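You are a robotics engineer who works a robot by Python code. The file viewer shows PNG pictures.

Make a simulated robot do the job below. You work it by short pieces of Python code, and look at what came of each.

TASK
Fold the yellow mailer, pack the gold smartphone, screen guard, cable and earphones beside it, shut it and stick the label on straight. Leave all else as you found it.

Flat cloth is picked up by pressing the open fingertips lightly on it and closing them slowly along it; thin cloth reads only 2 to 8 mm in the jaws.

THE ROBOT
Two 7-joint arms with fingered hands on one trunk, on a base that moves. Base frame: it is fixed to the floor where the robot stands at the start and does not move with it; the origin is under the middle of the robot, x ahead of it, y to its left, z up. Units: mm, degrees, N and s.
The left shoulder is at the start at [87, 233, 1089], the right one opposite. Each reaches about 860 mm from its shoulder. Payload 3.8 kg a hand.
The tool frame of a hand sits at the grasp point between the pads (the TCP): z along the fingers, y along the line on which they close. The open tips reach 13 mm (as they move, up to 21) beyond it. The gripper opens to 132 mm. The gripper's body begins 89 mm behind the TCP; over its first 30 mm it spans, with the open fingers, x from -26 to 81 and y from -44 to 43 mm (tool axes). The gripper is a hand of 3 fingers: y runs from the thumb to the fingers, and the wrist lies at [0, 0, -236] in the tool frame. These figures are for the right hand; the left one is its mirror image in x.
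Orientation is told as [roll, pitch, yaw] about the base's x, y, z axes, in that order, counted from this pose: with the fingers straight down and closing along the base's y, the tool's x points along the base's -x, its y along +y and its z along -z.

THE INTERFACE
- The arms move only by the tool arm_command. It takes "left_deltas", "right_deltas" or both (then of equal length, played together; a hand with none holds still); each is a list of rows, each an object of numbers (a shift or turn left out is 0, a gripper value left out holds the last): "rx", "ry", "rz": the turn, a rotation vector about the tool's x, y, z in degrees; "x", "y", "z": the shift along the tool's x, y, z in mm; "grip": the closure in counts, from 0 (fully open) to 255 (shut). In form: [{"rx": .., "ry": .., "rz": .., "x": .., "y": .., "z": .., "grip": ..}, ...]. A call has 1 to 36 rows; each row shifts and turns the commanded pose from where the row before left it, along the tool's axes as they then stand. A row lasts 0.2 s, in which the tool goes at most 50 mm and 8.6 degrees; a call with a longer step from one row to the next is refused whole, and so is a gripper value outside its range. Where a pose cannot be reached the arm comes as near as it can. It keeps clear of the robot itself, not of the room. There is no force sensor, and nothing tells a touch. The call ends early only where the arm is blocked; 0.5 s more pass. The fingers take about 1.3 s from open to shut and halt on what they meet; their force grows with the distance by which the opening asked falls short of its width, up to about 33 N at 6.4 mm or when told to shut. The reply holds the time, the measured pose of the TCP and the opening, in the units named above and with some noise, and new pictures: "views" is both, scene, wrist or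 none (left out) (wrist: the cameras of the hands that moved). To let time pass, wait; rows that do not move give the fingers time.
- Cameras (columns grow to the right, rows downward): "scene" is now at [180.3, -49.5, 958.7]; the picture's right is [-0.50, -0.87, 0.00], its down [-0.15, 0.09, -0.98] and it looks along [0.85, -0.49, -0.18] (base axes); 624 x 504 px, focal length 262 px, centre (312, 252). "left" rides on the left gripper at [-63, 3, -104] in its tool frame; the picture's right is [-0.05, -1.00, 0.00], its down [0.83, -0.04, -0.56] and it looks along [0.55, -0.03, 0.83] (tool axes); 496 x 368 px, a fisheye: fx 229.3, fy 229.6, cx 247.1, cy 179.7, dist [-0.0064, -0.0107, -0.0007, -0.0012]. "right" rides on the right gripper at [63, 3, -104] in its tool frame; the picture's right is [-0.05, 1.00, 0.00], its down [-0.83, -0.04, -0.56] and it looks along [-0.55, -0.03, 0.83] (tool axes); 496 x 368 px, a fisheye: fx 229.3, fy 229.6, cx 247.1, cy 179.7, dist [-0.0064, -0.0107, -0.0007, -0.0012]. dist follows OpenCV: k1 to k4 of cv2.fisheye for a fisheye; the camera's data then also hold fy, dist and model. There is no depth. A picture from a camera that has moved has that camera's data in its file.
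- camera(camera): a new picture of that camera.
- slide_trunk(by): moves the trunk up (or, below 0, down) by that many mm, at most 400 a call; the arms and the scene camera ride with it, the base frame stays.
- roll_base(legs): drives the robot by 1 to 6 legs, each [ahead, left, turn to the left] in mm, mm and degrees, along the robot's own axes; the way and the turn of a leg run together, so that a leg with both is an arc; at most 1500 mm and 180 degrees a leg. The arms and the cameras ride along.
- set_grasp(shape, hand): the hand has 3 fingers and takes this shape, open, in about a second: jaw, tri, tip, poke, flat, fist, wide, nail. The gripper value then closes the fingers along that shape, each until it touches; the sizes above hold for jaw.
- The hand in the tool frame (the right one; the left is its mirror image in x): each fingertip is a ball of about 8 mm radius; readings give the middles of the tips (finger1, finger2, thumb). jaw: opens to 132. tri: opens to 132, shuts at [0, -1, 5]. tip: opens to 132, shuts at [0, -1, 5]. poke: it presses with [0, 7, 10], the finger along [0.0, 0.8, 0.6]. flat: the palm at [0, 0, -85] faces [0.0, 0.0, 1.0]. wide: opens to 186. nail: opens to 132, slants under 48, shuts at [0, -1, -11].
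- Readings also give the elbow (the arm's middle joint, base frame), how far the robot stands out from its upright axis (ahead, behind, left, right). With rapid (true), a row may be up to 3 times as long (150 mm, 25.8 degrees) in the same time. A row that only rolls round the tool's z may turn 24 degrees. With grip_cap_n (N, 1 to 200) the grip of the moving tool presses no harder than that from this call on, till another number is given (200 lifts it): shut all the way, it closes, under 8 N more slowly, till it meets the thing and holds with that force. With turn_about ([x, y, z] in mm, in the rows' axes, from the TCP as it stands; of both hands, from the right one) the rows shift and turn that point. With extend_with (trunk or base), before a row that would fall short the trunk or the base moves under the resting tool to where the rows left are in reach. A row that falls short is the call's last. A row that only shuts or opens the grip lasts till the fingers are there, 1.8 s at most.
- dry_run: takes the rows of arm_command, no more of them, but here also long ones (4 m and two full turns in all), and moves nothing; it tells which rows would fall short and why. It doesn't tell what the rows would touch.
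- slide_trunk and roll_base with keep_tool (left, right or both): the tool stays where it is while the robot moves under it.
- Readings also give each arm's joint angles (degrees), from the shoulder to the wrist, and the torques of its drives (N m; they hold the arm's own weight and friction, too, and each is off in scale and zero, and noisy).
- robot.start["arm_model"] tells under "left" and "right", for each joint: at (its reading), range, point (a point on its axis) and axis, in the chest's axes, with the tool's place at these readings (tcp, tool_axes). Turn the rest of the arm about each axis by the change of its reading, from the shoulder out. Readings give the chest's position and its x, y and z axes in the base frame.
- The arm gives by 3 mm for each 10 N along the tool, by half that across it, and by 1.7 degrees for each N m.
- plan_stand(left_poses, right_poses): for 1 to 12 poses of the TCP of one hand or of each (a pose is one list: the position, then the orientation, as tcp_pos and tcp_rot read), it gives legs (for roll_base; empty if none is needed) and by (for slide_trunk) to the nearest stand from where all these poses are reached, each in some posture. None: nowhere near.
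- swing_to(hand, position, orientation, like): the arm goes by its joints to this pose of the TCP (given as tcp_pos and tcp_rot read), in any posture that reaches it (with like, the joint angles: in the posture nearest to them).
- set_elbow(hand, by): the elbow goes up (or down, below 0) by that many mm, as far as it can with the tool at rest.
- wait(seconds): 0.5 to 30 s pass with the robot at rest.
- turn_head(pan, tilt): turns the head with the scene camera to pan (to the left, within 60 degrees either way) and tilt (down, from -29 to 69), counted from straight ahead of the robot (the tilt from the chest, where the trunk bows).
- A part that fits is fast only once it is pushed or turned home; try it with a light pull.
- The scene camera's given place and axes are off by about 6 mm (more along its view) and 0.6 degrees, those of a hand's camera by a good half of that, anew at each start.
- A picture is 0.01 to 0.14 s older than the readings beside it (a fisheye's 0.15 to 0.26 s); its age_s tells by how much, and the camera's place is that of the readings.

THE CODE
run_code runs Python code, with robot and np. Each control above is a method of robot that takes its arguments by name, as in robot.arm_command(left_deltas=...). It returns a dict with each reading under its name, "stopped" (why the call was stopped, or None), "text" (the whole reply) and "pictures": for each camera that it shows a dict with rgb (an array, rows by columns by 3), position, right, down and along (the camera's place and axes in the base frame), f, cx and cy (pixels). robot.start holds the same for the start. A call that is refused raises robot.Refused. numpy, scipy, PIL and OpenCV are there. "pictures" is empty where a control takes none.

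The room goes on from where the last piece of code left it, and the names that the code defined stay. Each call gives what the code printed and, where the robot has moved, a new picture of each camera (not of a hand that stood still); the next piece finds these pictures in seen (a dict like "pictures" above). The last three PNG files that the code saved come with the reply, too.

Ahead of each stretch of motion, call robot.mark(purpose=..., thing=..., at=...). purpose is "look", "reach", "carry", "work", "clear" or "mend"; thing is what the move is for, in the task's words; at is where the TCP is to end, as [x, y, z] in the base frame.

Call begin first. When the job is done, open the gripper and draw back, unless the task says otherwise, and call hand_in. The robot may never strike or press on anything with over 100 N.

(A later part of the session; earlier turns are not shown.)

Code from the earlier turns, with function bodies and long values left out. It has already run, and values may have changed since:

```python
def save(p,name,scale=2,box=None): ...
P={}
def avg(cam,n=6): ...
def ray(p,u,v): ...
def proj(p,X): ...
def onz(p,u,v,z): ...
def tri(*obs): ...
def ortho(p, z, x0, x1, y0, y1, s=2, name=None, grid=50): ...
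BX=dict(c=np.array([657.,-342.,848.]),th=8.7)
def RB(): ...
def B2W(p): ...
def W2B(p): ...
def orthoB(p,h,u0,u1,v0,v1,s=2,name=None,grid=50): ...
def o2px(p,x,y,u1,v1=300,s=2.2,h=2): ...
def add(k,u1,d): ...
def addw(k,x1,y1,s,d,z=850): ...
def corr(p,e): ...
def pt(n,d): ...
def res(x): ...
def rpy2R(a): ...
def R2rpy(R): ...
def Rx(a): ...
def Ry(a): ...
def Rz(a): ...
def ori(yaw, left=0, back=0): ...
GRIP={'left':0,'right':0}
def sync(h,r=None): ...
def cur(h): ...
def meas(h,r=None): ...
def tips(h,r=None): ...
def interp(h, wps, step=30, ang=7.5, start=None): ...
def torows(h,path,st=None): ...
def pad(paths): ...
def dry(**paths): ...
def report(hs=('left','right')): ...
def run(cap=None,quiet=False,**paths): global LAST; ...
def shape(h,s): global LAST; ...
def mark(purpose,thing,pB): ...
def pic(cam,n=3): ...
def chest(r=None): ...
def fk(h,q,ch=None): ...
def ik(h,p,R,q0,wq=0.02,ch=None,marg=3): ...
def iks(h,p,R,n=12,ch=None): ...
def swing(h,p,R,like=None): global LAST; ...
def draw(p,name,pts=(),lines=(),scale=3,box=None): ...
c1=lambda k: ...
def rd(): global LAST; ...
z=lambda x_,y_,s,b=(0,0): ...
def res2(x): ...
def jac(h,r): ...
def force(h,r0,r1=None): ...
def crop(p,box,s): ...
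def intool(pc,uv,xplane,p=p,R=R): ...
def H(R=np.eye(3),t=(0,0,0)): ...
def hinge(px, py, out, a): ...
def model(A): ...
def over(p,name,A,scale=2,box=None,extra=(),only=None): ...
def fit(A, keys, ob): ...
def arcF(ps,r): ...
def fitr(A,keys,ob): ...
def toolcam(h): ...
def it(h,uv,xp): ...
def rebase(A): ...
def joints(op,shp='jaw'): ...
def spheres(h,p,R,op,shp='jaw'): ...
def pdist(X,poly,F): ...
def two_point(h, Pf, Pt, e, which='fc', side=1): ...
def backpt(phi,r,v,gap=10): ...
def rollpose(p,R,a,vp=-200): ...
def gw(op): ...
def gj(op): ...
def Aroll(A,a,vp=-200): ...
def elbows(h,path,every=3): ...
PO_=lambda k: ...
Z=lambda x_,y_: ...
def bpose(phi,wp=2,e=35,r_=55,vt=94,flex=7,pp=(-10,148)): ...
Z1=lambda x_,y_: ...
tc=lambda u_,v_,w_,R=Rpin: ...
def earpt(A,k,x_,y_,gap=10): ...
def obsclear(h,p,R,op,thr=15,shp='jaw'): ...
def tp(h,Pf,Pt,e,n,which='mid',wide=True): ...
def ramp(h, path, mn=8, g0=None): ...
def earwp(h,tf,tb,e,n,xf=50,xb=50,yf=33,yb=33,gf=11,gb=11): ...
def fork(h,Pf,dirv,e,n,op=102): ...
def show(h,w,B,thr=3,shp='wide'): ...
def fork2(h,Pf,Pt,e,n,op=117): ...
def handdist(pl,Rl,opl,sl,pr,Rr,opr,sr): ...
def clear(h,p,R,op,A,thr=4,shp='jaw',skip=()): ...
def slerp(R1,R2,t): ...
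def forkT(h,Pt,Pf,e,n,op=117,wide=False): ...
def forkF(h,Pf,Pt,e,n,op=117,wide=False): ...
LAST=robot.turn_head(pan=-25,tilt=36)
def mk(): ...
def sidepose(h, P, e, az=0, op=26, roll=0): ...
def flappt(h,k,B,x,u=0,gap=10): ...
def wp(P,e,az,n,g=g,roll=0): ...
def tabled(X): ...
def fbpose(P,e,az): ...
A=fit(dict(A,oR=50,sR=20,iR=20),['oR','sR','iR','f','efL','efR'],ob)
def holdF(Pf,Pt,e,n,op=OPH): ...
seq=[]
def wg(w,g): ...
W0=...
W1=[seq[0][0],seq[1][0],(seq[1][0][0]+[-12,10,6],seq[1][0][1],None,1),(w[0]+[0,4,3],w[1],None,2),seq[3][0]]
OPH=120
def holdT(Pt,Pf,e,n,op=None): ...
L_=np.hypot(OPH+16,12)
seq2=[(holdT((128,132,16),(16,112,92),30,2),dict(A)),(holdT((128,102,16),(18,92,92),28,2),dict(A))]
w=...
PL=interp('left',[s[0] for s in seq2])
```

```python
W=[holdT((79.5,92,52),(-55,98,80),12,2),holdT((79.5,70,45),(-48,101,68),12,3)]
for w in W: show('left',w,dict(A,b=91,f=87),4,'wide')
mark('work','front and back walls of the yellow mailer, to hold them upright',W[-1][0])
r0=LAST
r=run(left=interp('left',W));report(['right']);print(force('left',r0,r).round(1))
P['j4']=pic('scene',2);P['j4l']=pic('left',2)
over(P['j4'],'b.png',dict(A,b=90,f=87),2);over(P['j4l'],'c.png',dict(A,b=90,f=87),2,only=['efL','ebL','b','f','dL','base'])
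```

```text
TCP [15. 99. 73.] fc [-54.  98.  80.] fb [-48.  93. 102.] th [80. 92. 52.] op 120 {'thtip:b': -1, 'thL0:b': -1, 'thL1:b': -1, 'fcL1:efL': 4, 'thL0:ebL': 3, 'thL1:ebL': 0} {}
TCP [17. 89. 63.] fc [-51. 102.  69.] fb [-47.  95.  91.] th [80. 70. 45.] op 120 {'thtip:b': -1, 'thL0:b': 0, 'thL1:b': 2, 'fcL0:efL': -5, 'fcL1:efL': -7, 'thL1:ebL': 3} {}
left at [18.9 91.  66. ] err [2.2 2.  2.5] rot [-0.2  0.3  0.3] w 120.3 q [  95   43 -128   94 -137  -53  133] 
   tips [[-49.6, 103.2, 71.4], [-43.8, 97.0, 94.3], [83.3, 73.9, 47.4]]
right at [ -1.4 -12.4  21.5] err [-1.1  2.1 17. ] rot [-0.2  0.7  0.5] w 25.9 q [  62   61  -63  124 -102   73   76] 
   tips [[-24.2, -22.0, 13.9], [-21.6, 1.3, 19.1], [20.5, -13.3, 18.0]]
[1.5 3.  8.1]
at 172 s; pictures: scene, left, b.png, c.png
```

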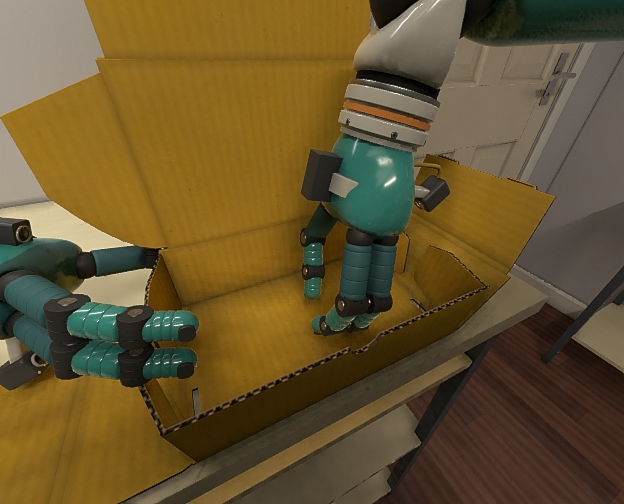

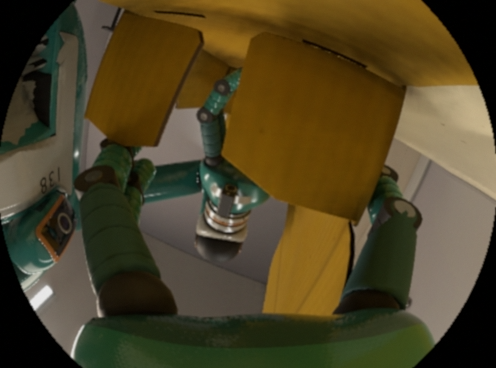

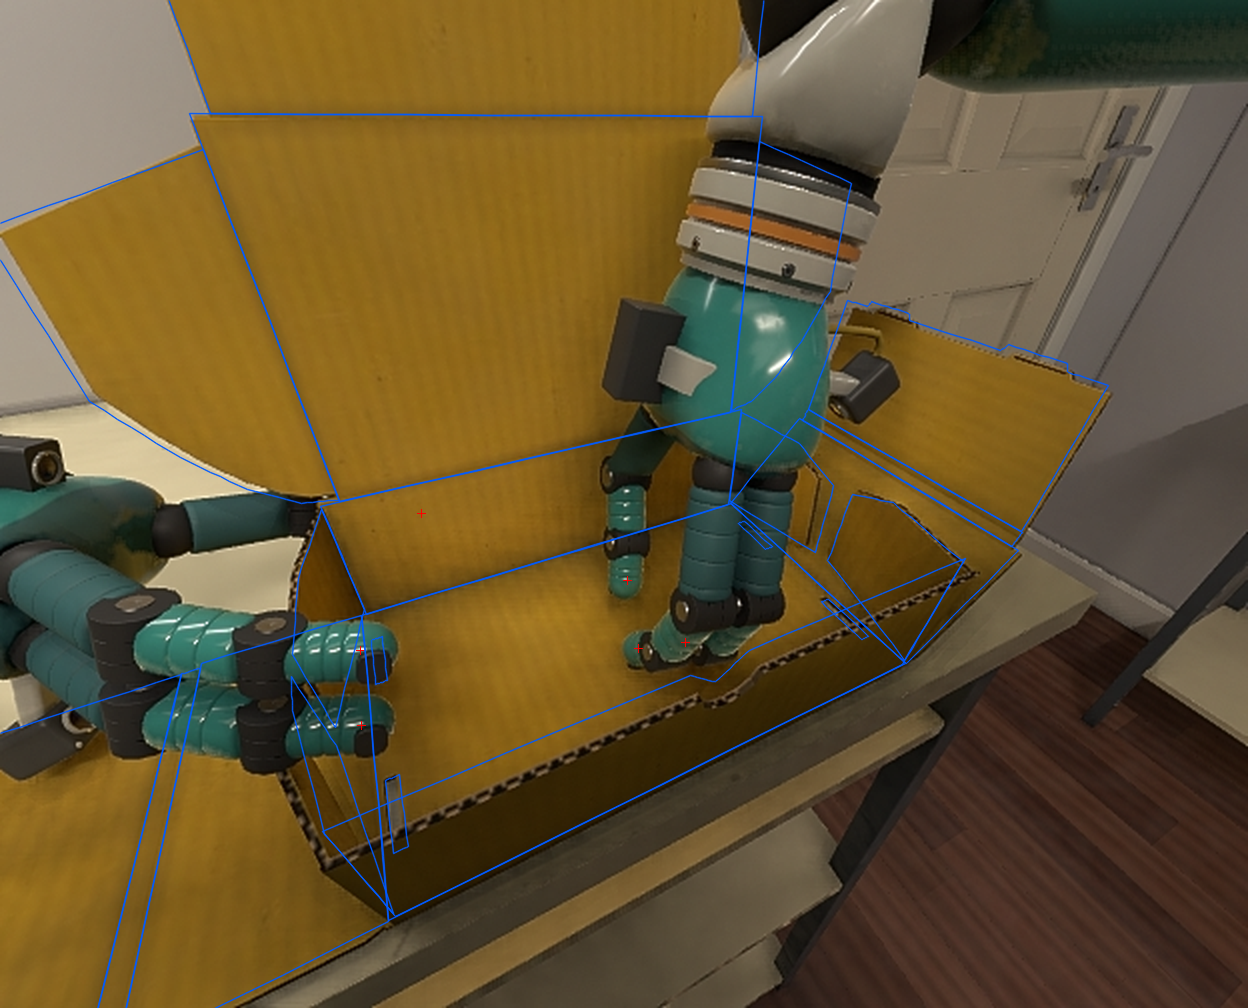

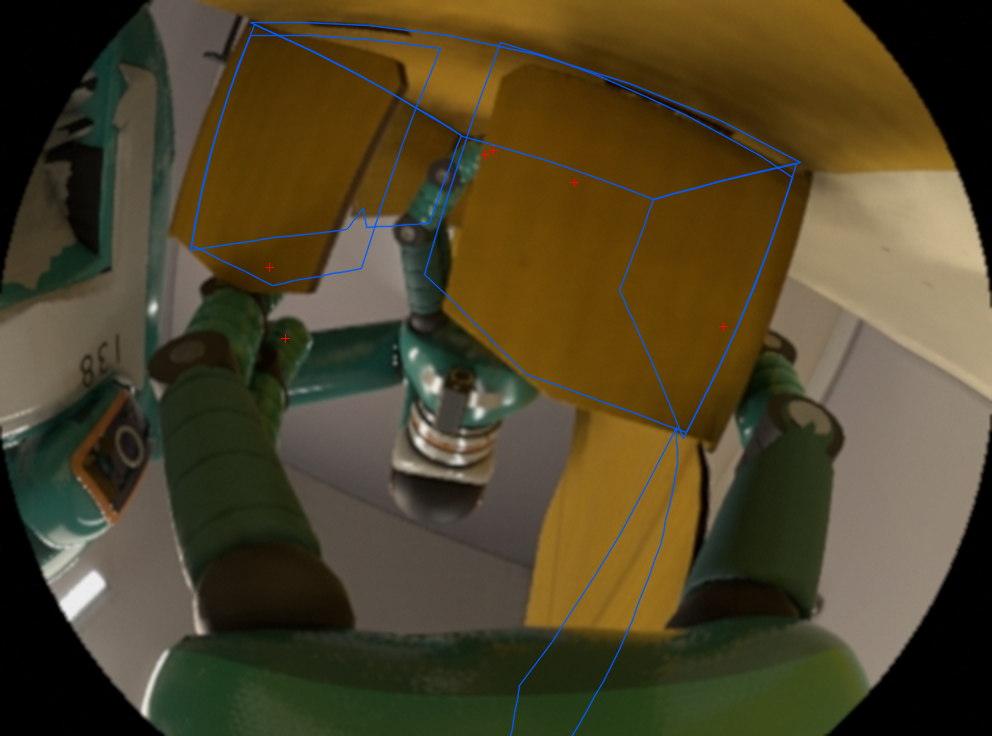

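```python
w=holdT((78.5,64,36),(-46,100,58),16,3);show('left',w,dict(A,b=91,f=89),4,'wide')
print(spheres('left',w[0],w[1],120,'wide')[1][-4].round(),spheres('left',*meas('left'),120,'wide')[1][-4].round())
r=run(left=interp('left',[w]));report(['right']);print(force('left',r0,r).round(1))
P['j5']=pic('scene',2);P['j5l']=pic('left',2)
over(P['j5'],'b.png',dict(A,b=90,f=87),2)
```

```text
TCP [16. 85. 54.] fc [-51. 101.  59.] fb [-47.  93.  81.] th [79. 64. 36.] op 120 {'thtip:b': -2, 'thL0:b': -1, 'thL1:b': 3, 'thL2:b': 3, 'fcL0:efL': -5, 'fcL1:efL': -10, 'thL2:ebL': 4} {}
[ 38. 211.  24.] [ 32. 216.  26.]
left at [19.3 85.1 56.2] err [ 2.9 -0.2  1.8] rot [-0.4 -0.6  0.4] w 119.7 q [  97   40 -130   92 -140  -52  134] 
   tips [[-47.0, 99.0, 59.3], [-44.1, 92.7, 82.4], [84.1, 64.4, 38.3]]
right at [ -1.4 -12.4  21.4] err [-1.1  2.1 16.9] rot [-0.2  0.7  0.5] w 26.0 q [  62   61  -63  124 -102   73   76] 
   tips [[-24.2, -22.0, 13.8], [-21.6, 1.3, 19.0], [20.5, -13.3, 17.9]]
[-0.5  0.7  3.1]
at 174 s; pictures: scene, left, b.png
```

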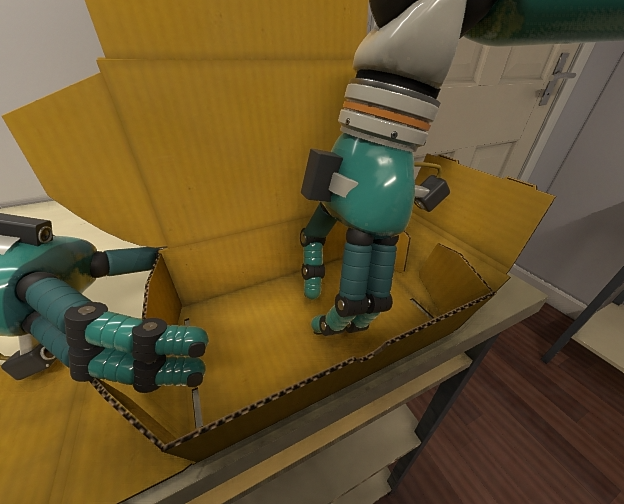

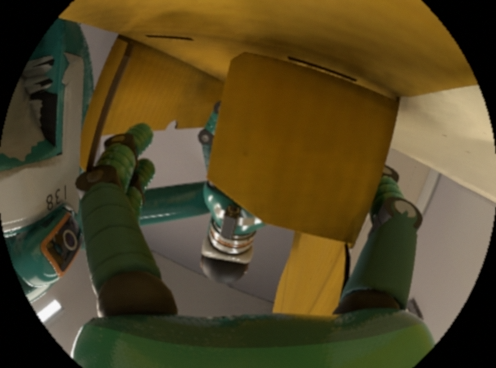

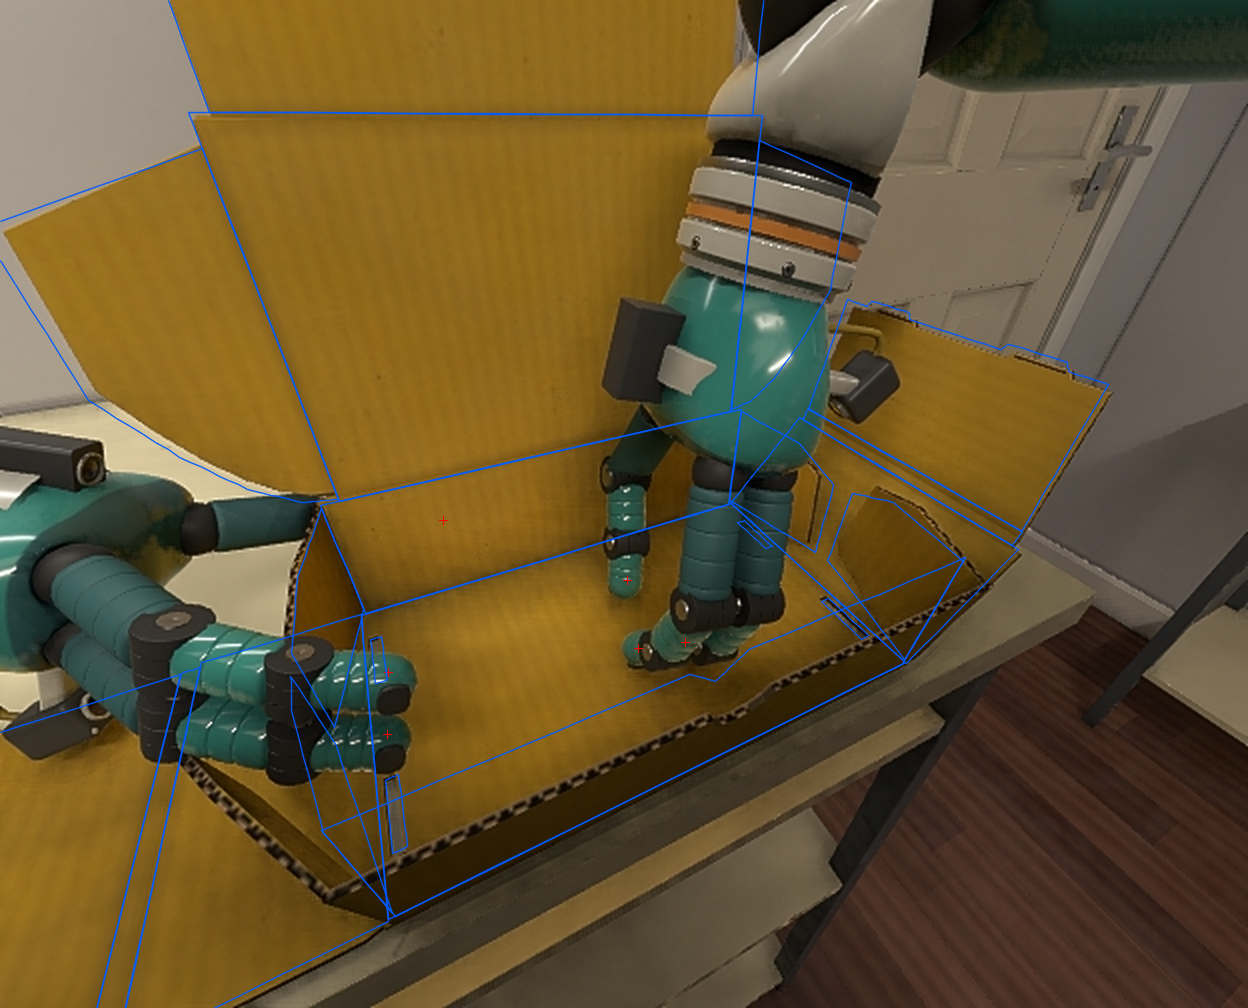

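```python
w=holdT((82,92,50),(-44,100,96),22,3);show('left',w,dict(A,b=89,f=77,efL=55),4,'wide')
mark('mend','back wall of the yellow mailer, to hold it upright',w[0])
path=interp('left',[w]);path[-1]=(path[-1][0],path[-1][1],gw(64));path+= [path[-1]]*3
r=run(left=path);print(LAST['left_fingertips'])
P['j6']=pic('scene',2);P['j6l']=pic('left',2)
over(P['j6'],'b.png',dict(A,b=90,f=77,efL=55),2)
```

```text
TCP [21. 98. 80.] fc [-46. 100.  97.] fb [-37.  90. 117.] th [82. 92. 50.] op 120 {'thtip:b': 0, 'thL0:b': 1, 'thL1:b': 2, 'thL1:ebL': 3} {}
left at [22.2 98.6 80.6] err [1.  0.5 0.4] rot [-0.3 -0.1 -0.2] w 82.0 q [ 105   46 -133  103 -133  -42  144] 
   tips [[-19.5, 100.0, 84.9], [-9.6, 90.5, 104.9], [81.4, 93.3, 51.7]]
[[-12.3, 39.8, 5.3], [11.9, 38.8, 4.6], [0.0, -66.0, 3.9]]
at 176 s; pictures: scene, left, b.png
```

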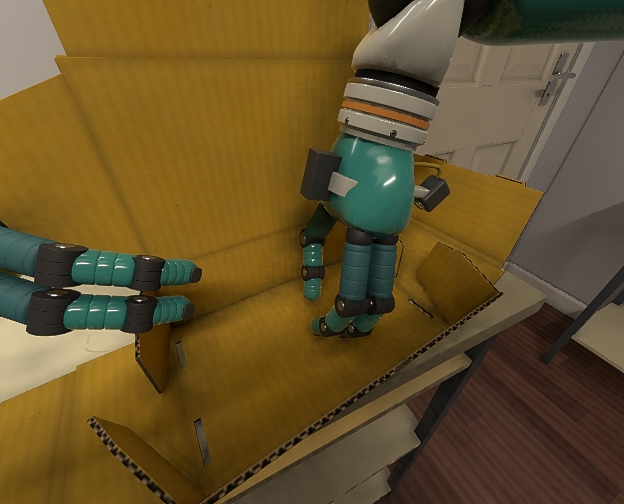

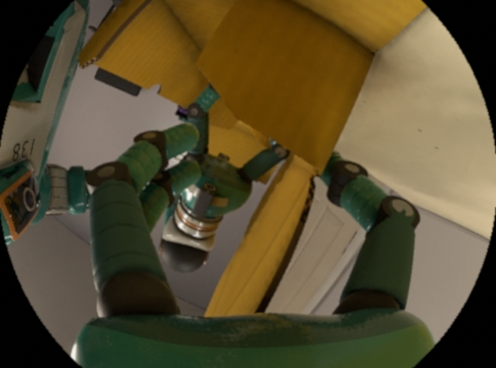

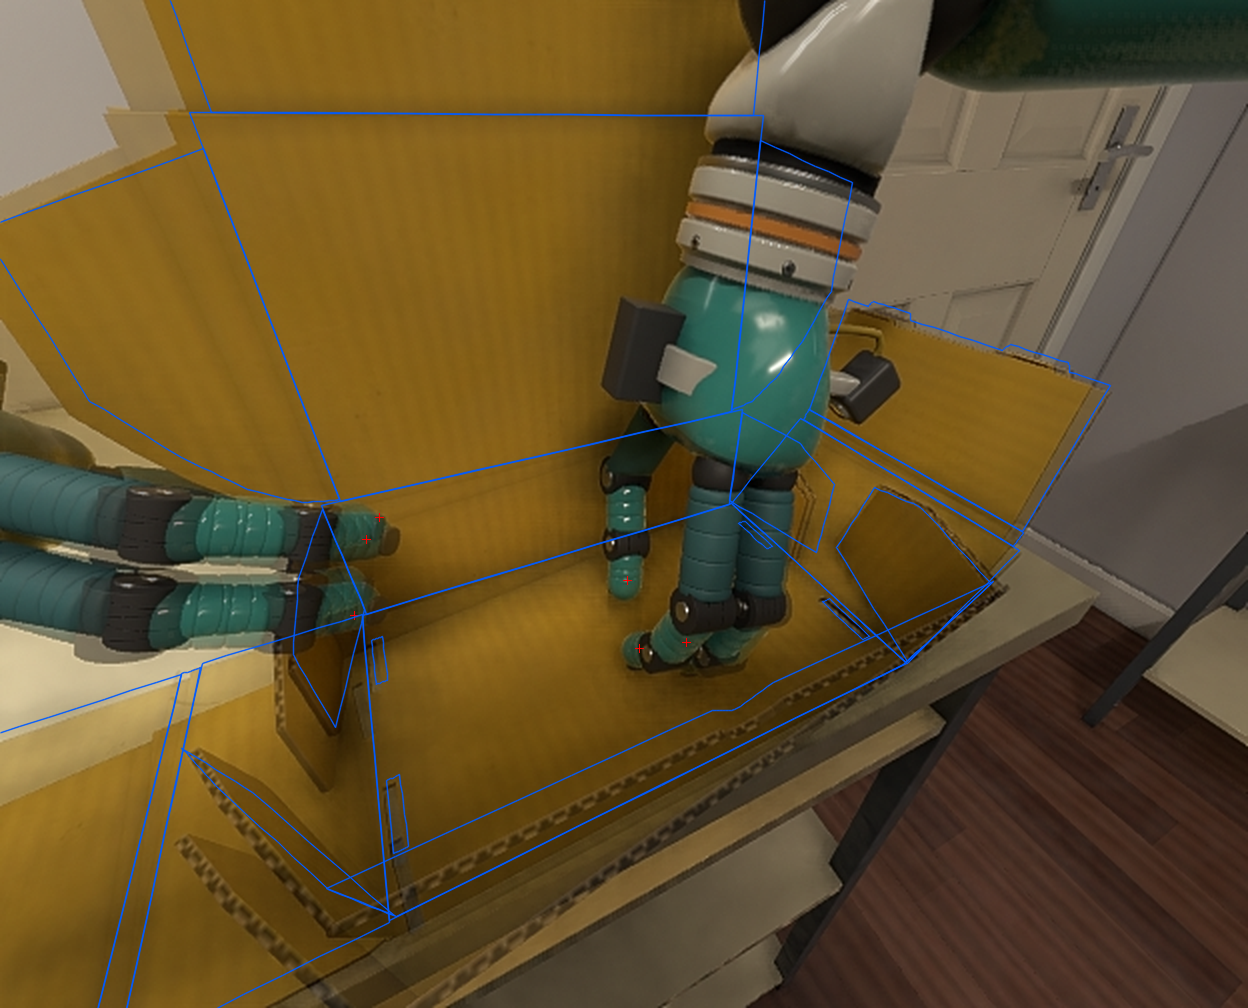

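```python
rd();report();print(LAST['left_fingertips'])
P['j7']=pic('scene',3);P['j7l']=pic('left',2);P['j7r']=pic('right',2)
S=P['j7']
over(S,'a.png',dict(A,b=90,f=74,efL=55,th=12,u=-3),2);save(P['j7l'],'b.png',2);save(P['j7r'],'c.png',2)
```

```text
left at [ 21.1 100.2  81.1] err [-0.1  2.1  0.9] rot [-0.2 -0.3  0.3] w 65.5 q [ 105   46 -134  103 -133  -42  144] 
   tips [[-19.7, 101.6, 85.9], [-10.7, 91.8, 105.3], [59.9, 96.2, 61.8]]
right at [-4.6 -9.3 21.8] err [-4.3  5.1 17.3] rot [-0.2  1.6  0.6] w 26.3 q [  62   61  -63  124 -101   73   76] 
   tips [[-31.0, -18.5, 13.5], [-24.9, 4.3, 19.8], [17.2, -10.3, 18.0]]
[[-11.6, 39.2, 4.6], [11.9, 38.8, 4.6], [-0.1, -43.4, 3.5]]
at 177 s; pictures: scene, a.png, b.png, c.png
```

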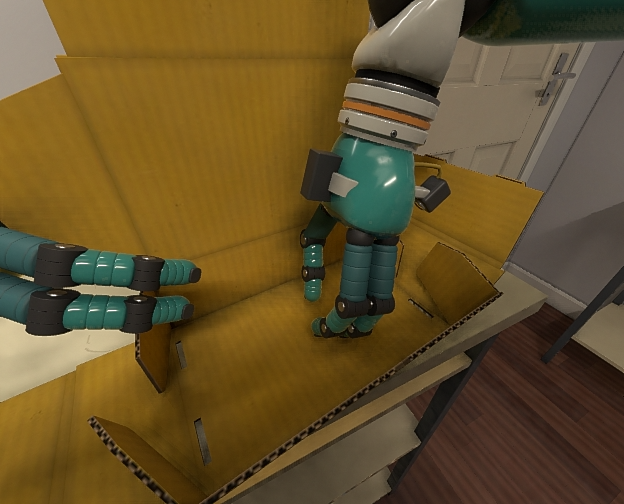

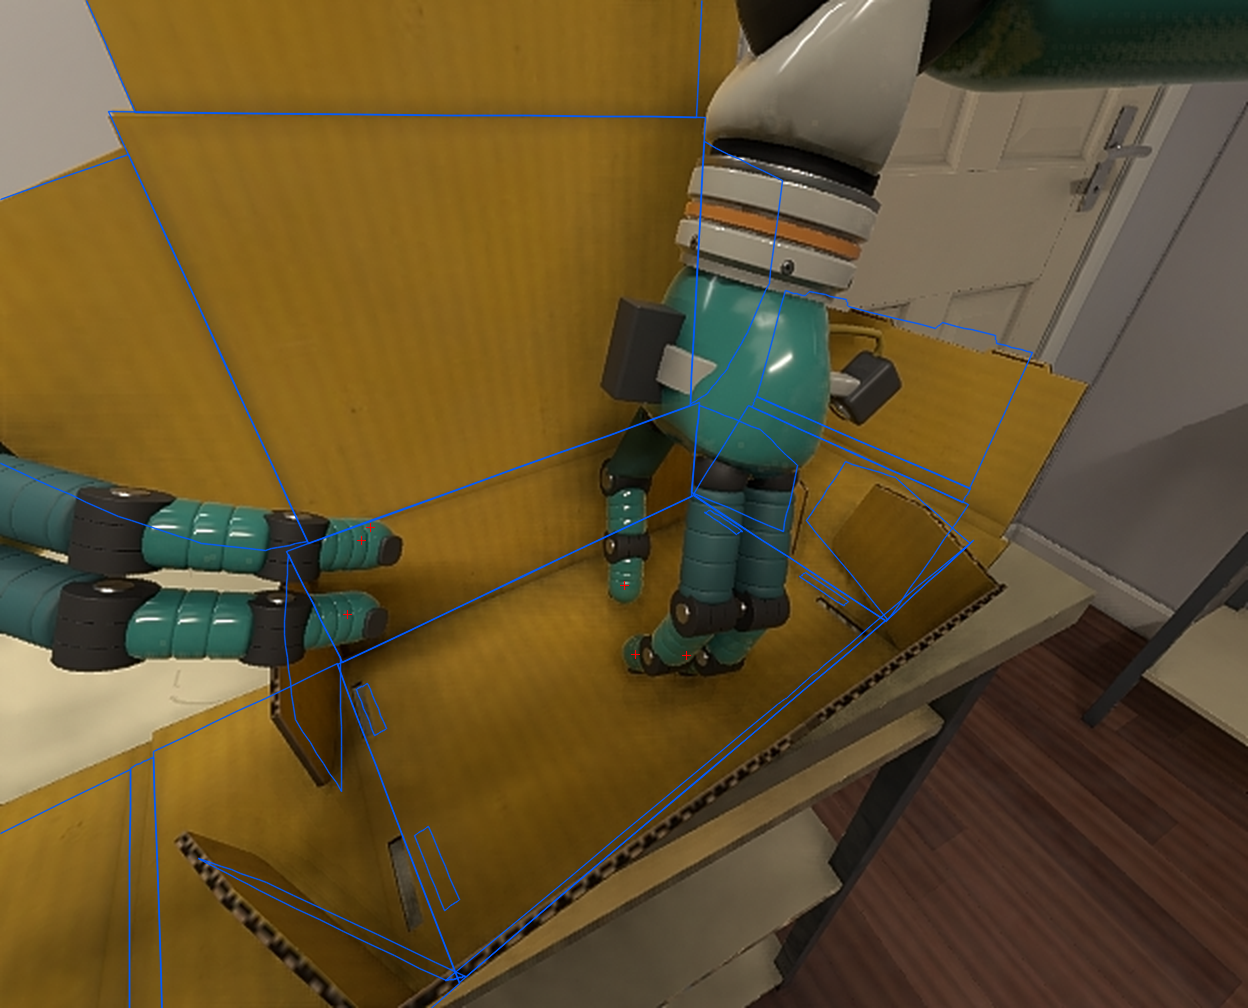

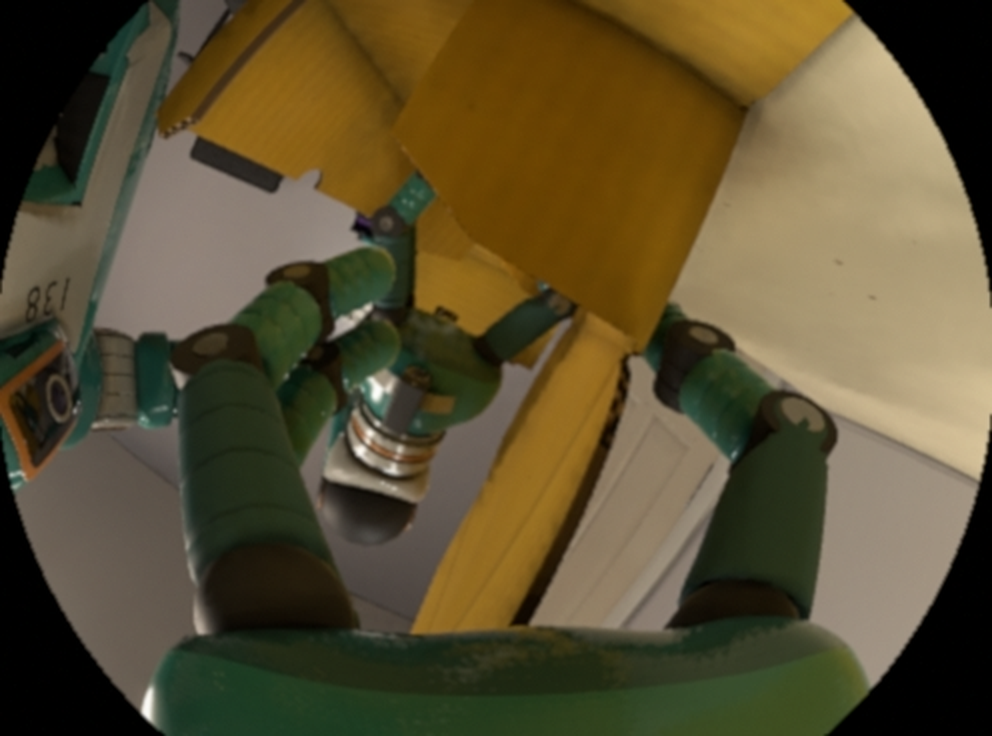

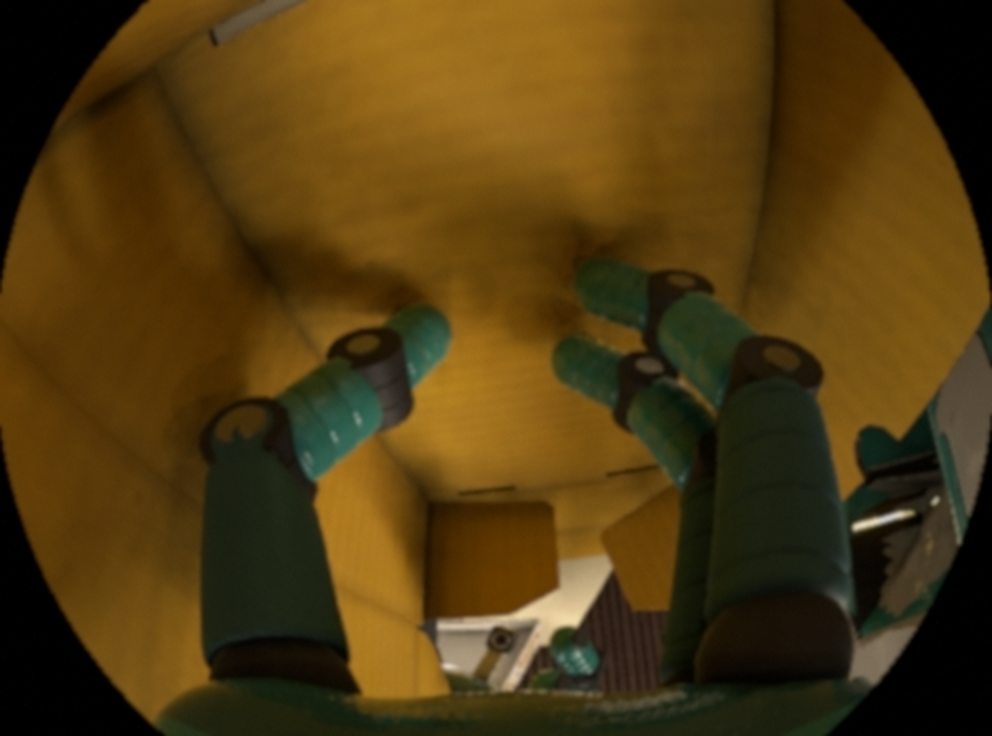

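```python
Rr_=P['j7r'];Ll=P['j7l']
ob=[(S,'base',(-52,109.7),np.array([414,928])/2),(S,'base',(-24,109.7),np.array([396,840])/2),(S,'base',(52,109.7),np.array([358,684])/2),(S,'base',(-24,-109.7),np.array([820,600])/2),(S,'oL',(70.5,-72),np.array([153,733])/2),
(S,'lid',(140,105.5),np.array([109,112])/2),(S,'iR',(66.7,-66.4),np.array([1088,384])/2),(S,'iR',(0,-68.5),np.array([1002,537])/2),(S,'f',(69.7,113.3),np.array([1002,586])/2),(S,'efL',(67.5,51),np.array([184,836])/2),(S,'ebL',(67.5,-51),np.array([276,712])/2),(S,'efR',(67.5,-51),np.array([878,486])/2),
(Rr_,'b',(69.7,113.3),np.array([425,618])/2),(Rr_,'b',(0,113.3),np.array([430,503])/2),(Rr_,'ebL',(67.5,-51),np.array([558,586])/2),(Rr_,'efL',(67.5,51),np.array([633,608])/2)]
B=fit(dict(A,b=90,f=74,efL=55,th=8,u=-5),['u','v','th','b','lid','f','efL','ebL','efR','oR','iR'],ob)
over(S,'a.png',B,2);over(Rr_,'b.png',B,2);over(Ll,'c.png',B,2,only=['efL','ebL','b','f','dL','base'])
```

```text
{'u': -12.9, 'v': 5.0, 'th': 6.7, 'b': 88.4, 'lid': 0.8, 'f': 73.1, 'efL': 62.0, 'ebL': 78.7, 'efR': 76.0, 'oR': 43.6, 'iR': 14.7} res [ 0.4 -1.5 -0.7  1.2 -0.9  0.8 -0.5  0.2  0.   0.9  0.1 -0.6  0.1  0.4  3.4 -5.8  2.1 -1.1 -1.5 -2.5  0.1  0.5 -0.1 -1.3 -1.8  3.  -0.7 -3.3  1.3  0.8  0.4
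 -0.1]
at 177 s; pictures: a.png, b.png, c.png
```

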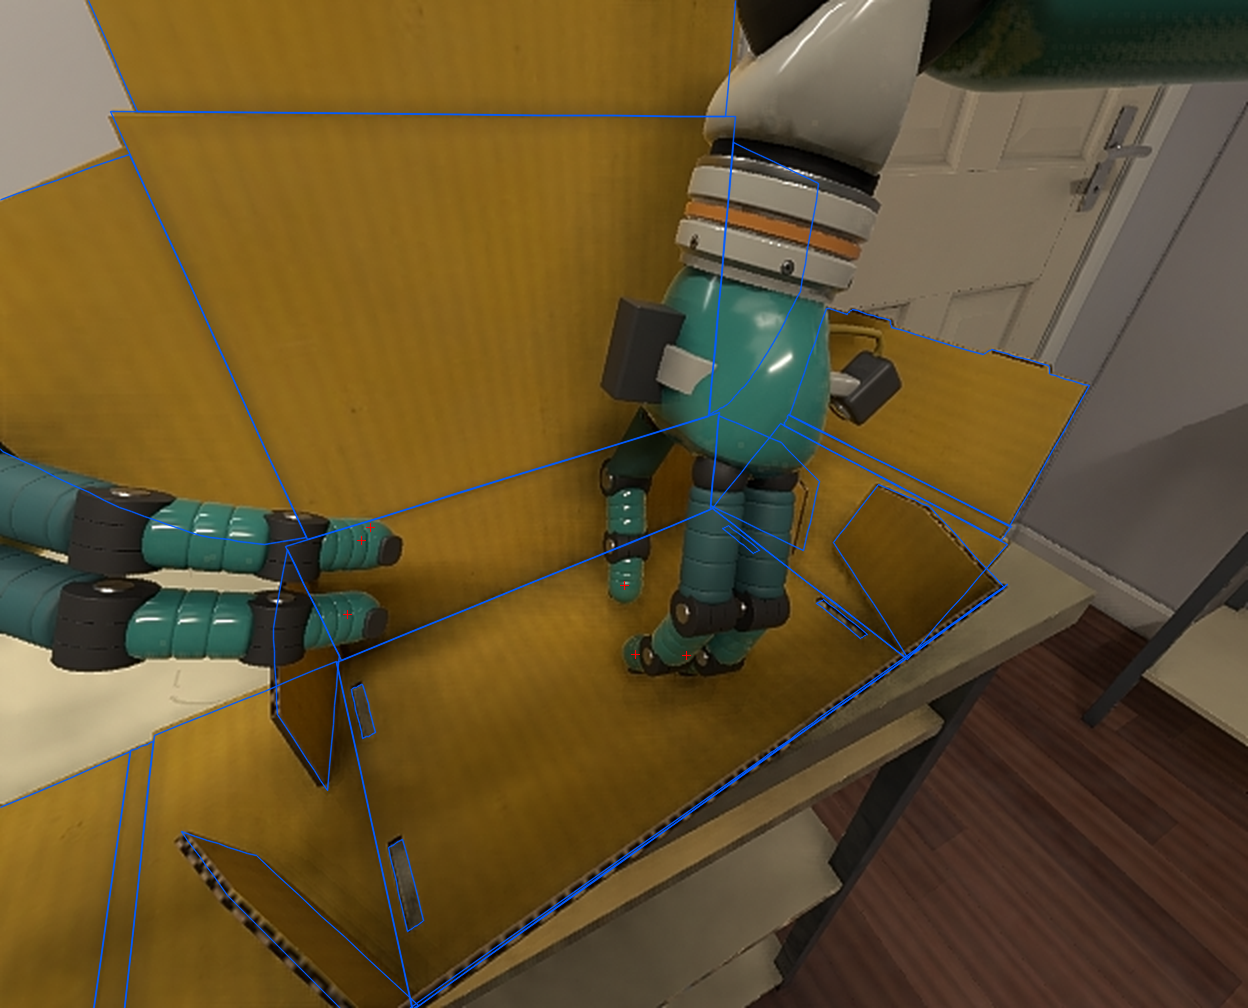

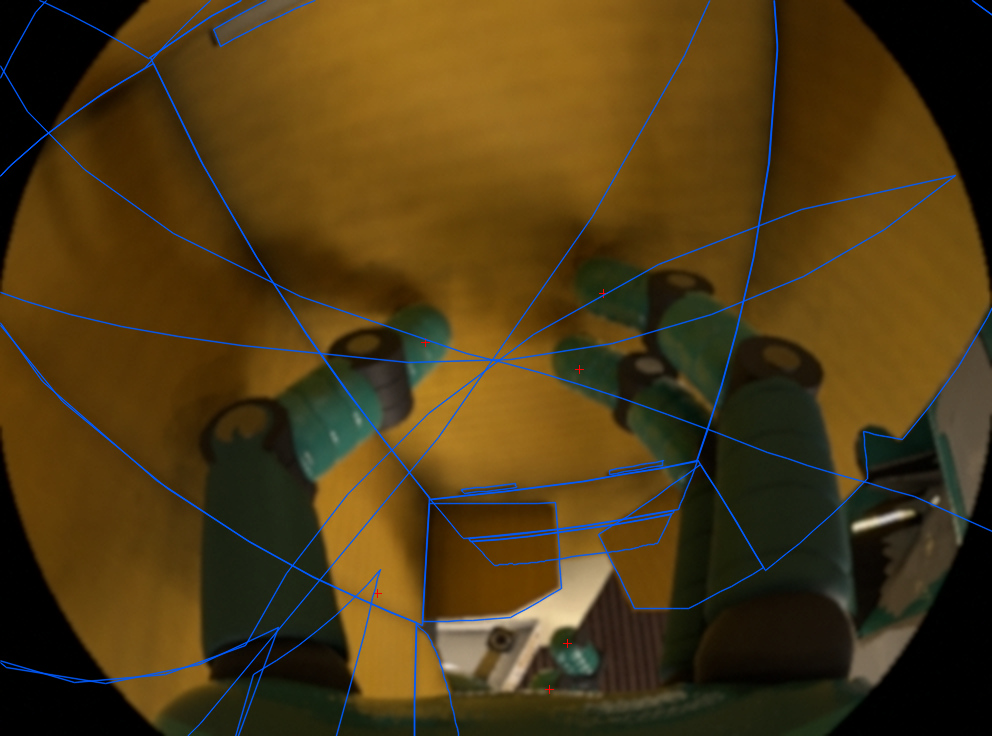

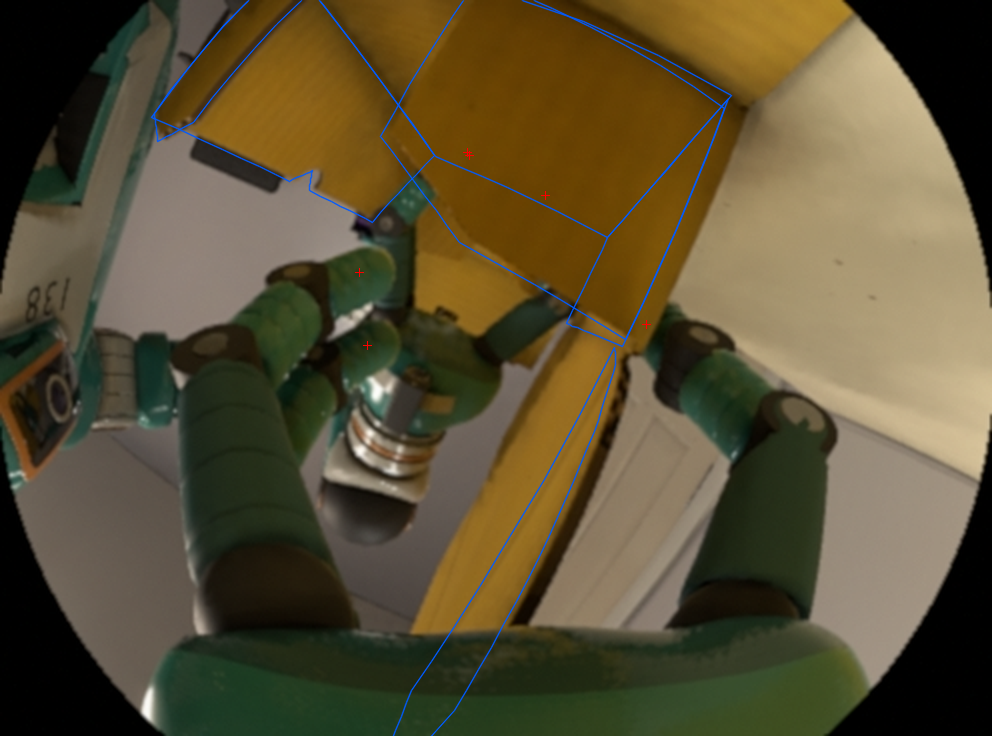

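```python
A=rebase(B);A.update(ebR=82,sR=22);print(BX);report()
def minclear(h,p,R,op,A,shp,ign=()):
    c=clear(h,p,R,op,A,12,shp);c={k:v for k,v in c.items() if not any(k.startswith(a) and k.endswith(b) for a,b in ign)};return c
res=[];op=63;L_=np.hypot(op+16,12)
for tv in(85,95,103):
  for tw in(38,45,52):
    for fv in(75,85,95):
      for e in(30,36,42,48):
        Pt=np.array([83,tv,tw]);du=L_**2-(tv-fv)**2-(tw-12)**2
        Pf=np.array([83-np.sqrt(du),fv,12]);p,R,op_,a=two_point('left',Pf,Pt,e,'fc',1)
        c=minclear('left',p,R,op,A,'wide',[('fc','base'),('fc','table'),('thtip',':b'),('thL0',':b'),('thL0','ebL')])
        res.append((min(c.values()) if c else 12,tv,tw,fv,e,Pf.round(),{k:v for k,v in c.items() if v<4}))
res.sort(key=lambda r:-r[0])
for r_ in res[:14]: print(r_)
```

```text
{'c': array([ 558.6, -417.4,  849.3]), 'th': np.float64(14.344088071343839)}
left at [44.9 90.5 81.1] err [0.2 2.1 0.9] rot [-0.3 -0.2  0.3] w 65.5 q [ 105   46 -134  103 -133  -42  144] 
   tips [[4.5, 96.7, 85.9], [12.3, 85.9, 105.3], [83.0, 81.9, 61.8]]
right at [  6.5 -15.2  21.8] err [-3.7  5.6 17.3] rot [0.  1.6 0.6] w 26.3 q [  62   61  -63  124 -101   73   76] 
   tips [[-20.8, -21.3, 13.5], [-12.0, 0.7, 19.8], [28.1, -18.7, 18.0]]
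(-1, 103, 38, 75, 42, array([13., 75., 12.]), {'thL1:b': 0, 'palm:efL': 2, 'thL1:ebL': 0, 'thL1:dL': 1, 'thL2:dL': -1})
(-2, 85, 38, 75, 30, array([ 8., 75., 12.]), {'thL1:b': 2, 'fcL2:efL': -2, 'thL1:ebL': 2, 'thL2:dL': 3})
(-2, 85, 38, 85, 30, array([ 7., 85., 12.]), {'fcL2:efL': -2})
(-3, 85, 38, 85, 36, array([ 7., 85., 12.]), {'fcL2:efL': 0, 'thL2:dL': -3})
(-3, 85, 38, 95, 36, array([ 8., 95., 12.]), {'fcL2:efL': -3, 'thL2:dL': 1, 'palm:dL': 0})
(-3, 85, 45, 85, 30, array([10., 85., 12.]), {'thL1:b': 3, 'fcL2:efL': -3, 'thL2:dL': -2})
(-3, 103, 38, 85, 42, array([10., 85., 12.]), {'thL1:b': 2, 'fcL2:efL': -3, 'thL1:ebL': 2, 'thL1:dL': 3, 'thL2:dL': 0})
(-4, 85, 38, 75, 36, array([ 8., 75., 12.]), {'thL1:b': 0, 'fcL2:efL': 1, 'thL1:ebL': 1, 'thL1:dL': 2, 'thL2:dL': -4})
(-4, 95, 38, 75, 36, array([10., 75., 12.]), {'thL1:b': 0, 'fcL2:efL': -1, 'palm:efL': -4, 'thL1:ebL': 0, 'thL1:dL': 3, 'thL2:dL': 1})
(-4, 95, 38, 85, 36, array([ 8., 85., 12.]), {'thL1:b': 3, 'fcL2:efL': -4, 'thL1:ebL': 3, 'thL2:dL': 2})
(-4, 95, 38, 95, 42, array([ 7., 95., 12.]), {'fcL2:efL': -3, 'thL2:dL': -4})
(-5, 85, 38, 95, 30, array([ 8., 95., 12.]), {'fcL1:efL': 1, 'fcL2:efL': -5, 'fcL1:ebL': 3})
(-5, 85, 45, 75, 30, array([11., 75., 12.]), {'thL1:b': -1, 'fcL2:efL': -3, 'thL1:ebL': 0, 'thL1:dL': -1, 'thL2:dL': -5})
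(-5, 85, 45, 95, 30, array([11., 95., 12.]), {'fcL1:efL': 2, 'fcL2:efL': -5, 'fbL2:efL': 2, 'fcL1:ebL': 2, 'thL2:dL': 2})
at 177 s; pictures: none, as the robot has not moved
```

```python
g=GRIP['left']
def hp(Pt,fv,fw,e,n):
    Pt=np.array(Pt,float);du=L_**2-(Pt[1]-fv)**2-(Pt[2]-fw)**2
    p,R,op_,a=two_point('left',[Pt[0]-np.sqrt(du),fv,fw],Pt,e,'fc',1);return (p,R,g,n)
W=[hp((83,84,54),88,58,27,3),hp((83,86,45),85,30,30,3),hp((82.5,86,43),84,15,31,1)]
w=W[-1];W.append((w[0]+[0,0,-11],w[1],g,2))
PL=interp('left',W)
for w in PL: print(w[0].round(),clear('left',w[0],w[1],63,A,2,'wide'),handdist(w[0],w[1],63,'wide',*meas('right'),26,'jaw'))
dry(left=PL)
```

```text
[45. 88. 75.] {'thtip:b': -2, 'thL0:b': 2, 'palm:dL': -3, 'block:dL': -7} (80, 'fbtip', 'block')
[45. 88. 69.] {'thtip:b': -1, 'palm:dL': 1, 'block:dL': -9} (81, 'fbtip', 'fbL1')
[45. 88. 64.] {'thtip:b': 0, 'palm:dL': 2, 'block:dL': 0} (76, 'fbtip', 'fbL1')
[44. 87. 57.] {'thtip:b': 1, 'palm:dL': 0} (72, 'fbtip', 'fbL1')
[44. 87. 51.] {'thtip:b': 1, 'palm:dL': 0} (67, 'fbtip', 'fbL1')
[43. 87. 45.] {'thtip:b': 1} (63, 'fbtip', 'fbL0')
[43. 86. 41.] {'thtip:b': 1, 'fcL2:efL': 1, 'thL2:dL': 2} (60, 'fbtip', 'fbL0')
[43. 86. 37.] {'thtip:b': 0, 'thL0:b': 2, 'fcL2:efL': -3, 'thL2:dL': 0} (58, 'fbtip', 'fbtip')
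[43. 86. 31.] {'fctip:base': -1, 'fcL0:base': 1, 'thtip:b': 0, 'thL0:b': 2, 'fcL2:efL': -4, 'fctip:table': 1} (57, 'fbtip', 'fbtip')
[43. 86. 26.] {'fctip:base': -6, 'fcL0:base': -4, 'fcL1:base': 0, 'thtip:b': 1, 'thL0:b': 2, 'fcL2:efL': -5, 'fctip:table': -4, 'fcL0:table': -2, 'fcL1:table': 2} (56, 'fbtip', 'fbtip')
every row is in reach
left fingertips at the last pose, as now bent (base frame): [[546.0, -334.0, 854.0], [546.0, -347.0, 874.0], [620.0, -311.0, 883.0]]
at 177 s; pictures: scene
```

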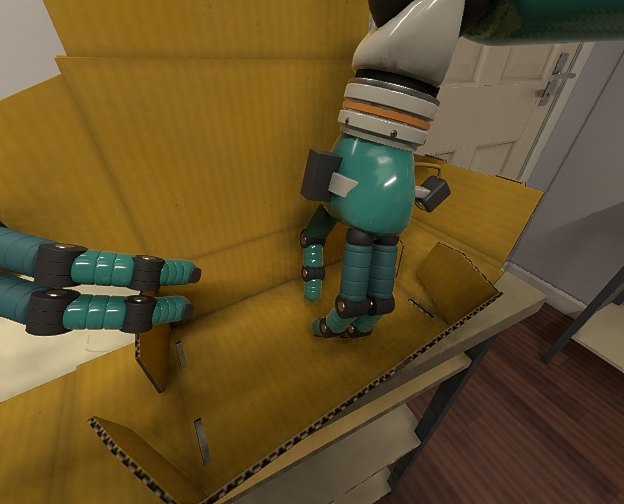

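```python
W=[hp((83,93,56),98,70,24,2),hp((83,93,48),95,42,28,3),hp((83,87,44),85,24,30,2),hp((82.5,86,43),84,15,31,1)]
w=W[-1];W.append((w[0]+[0,0,-11],w[1],g,2))
PL=interp('left',W)
for w in PL[:6]: print(w[0].round(),clear('left',w[0],w[1],63,A,2,'wide'))
mark('reach','floor of the yellow mailer, to hold it',PL[-1][0])
r=run(left=PL);report(['right']);print(force('left',r0,r).round(1))
P['j8']=pic('scene',2);P['j8r']=pic('right',2)
over(P['j8'],'a.png',A,2);over(P['j8r'],'b.png',A,2,only=['efL','ebL','b','f','base'])
```

```text
[45. 93. 75.] {'thtip:b': -2, 'block:dL': -2}
[46. 97. 70.] {'thtip:b': 0}
[45. 97. 64.] {'thtip:b': 1}
[44. 96. 58.] {'thtip:b': 1}
[44. 96. 53.] {'thtip:b': 1, 'fcL2:efL': 2}
[43. 91. 47.] {'thtip:b': 1, 'fcL2:efL': 1}
left at [41.8 85.6 33.2] err [-1.4 -0.3  7.7] rot [-0.7  0.  -0.5] w 62.9 q [  50   55  -70  125 -145   26  100] 
   tips [[7.7, 84.7, 12.4], [3.5, 71.4, 32.0], [82.9, 86.6, 40.3]]
right at [  3.2 -15.9  20.3] err [-6.9  4.9 15.8] rot [0.1 1.6 0.5] w 25.9 q [  61   61  -64  124 -101   73   76] 
   tips [[-20.1, -22.5, 13.1], [-15.3, -0.0, 18.3], [24.8, -19.5, 16.4]]
[ 5.7 -6.8 10. ]
at 179 s; pictures: scene, right, left, a.png, b.png
```

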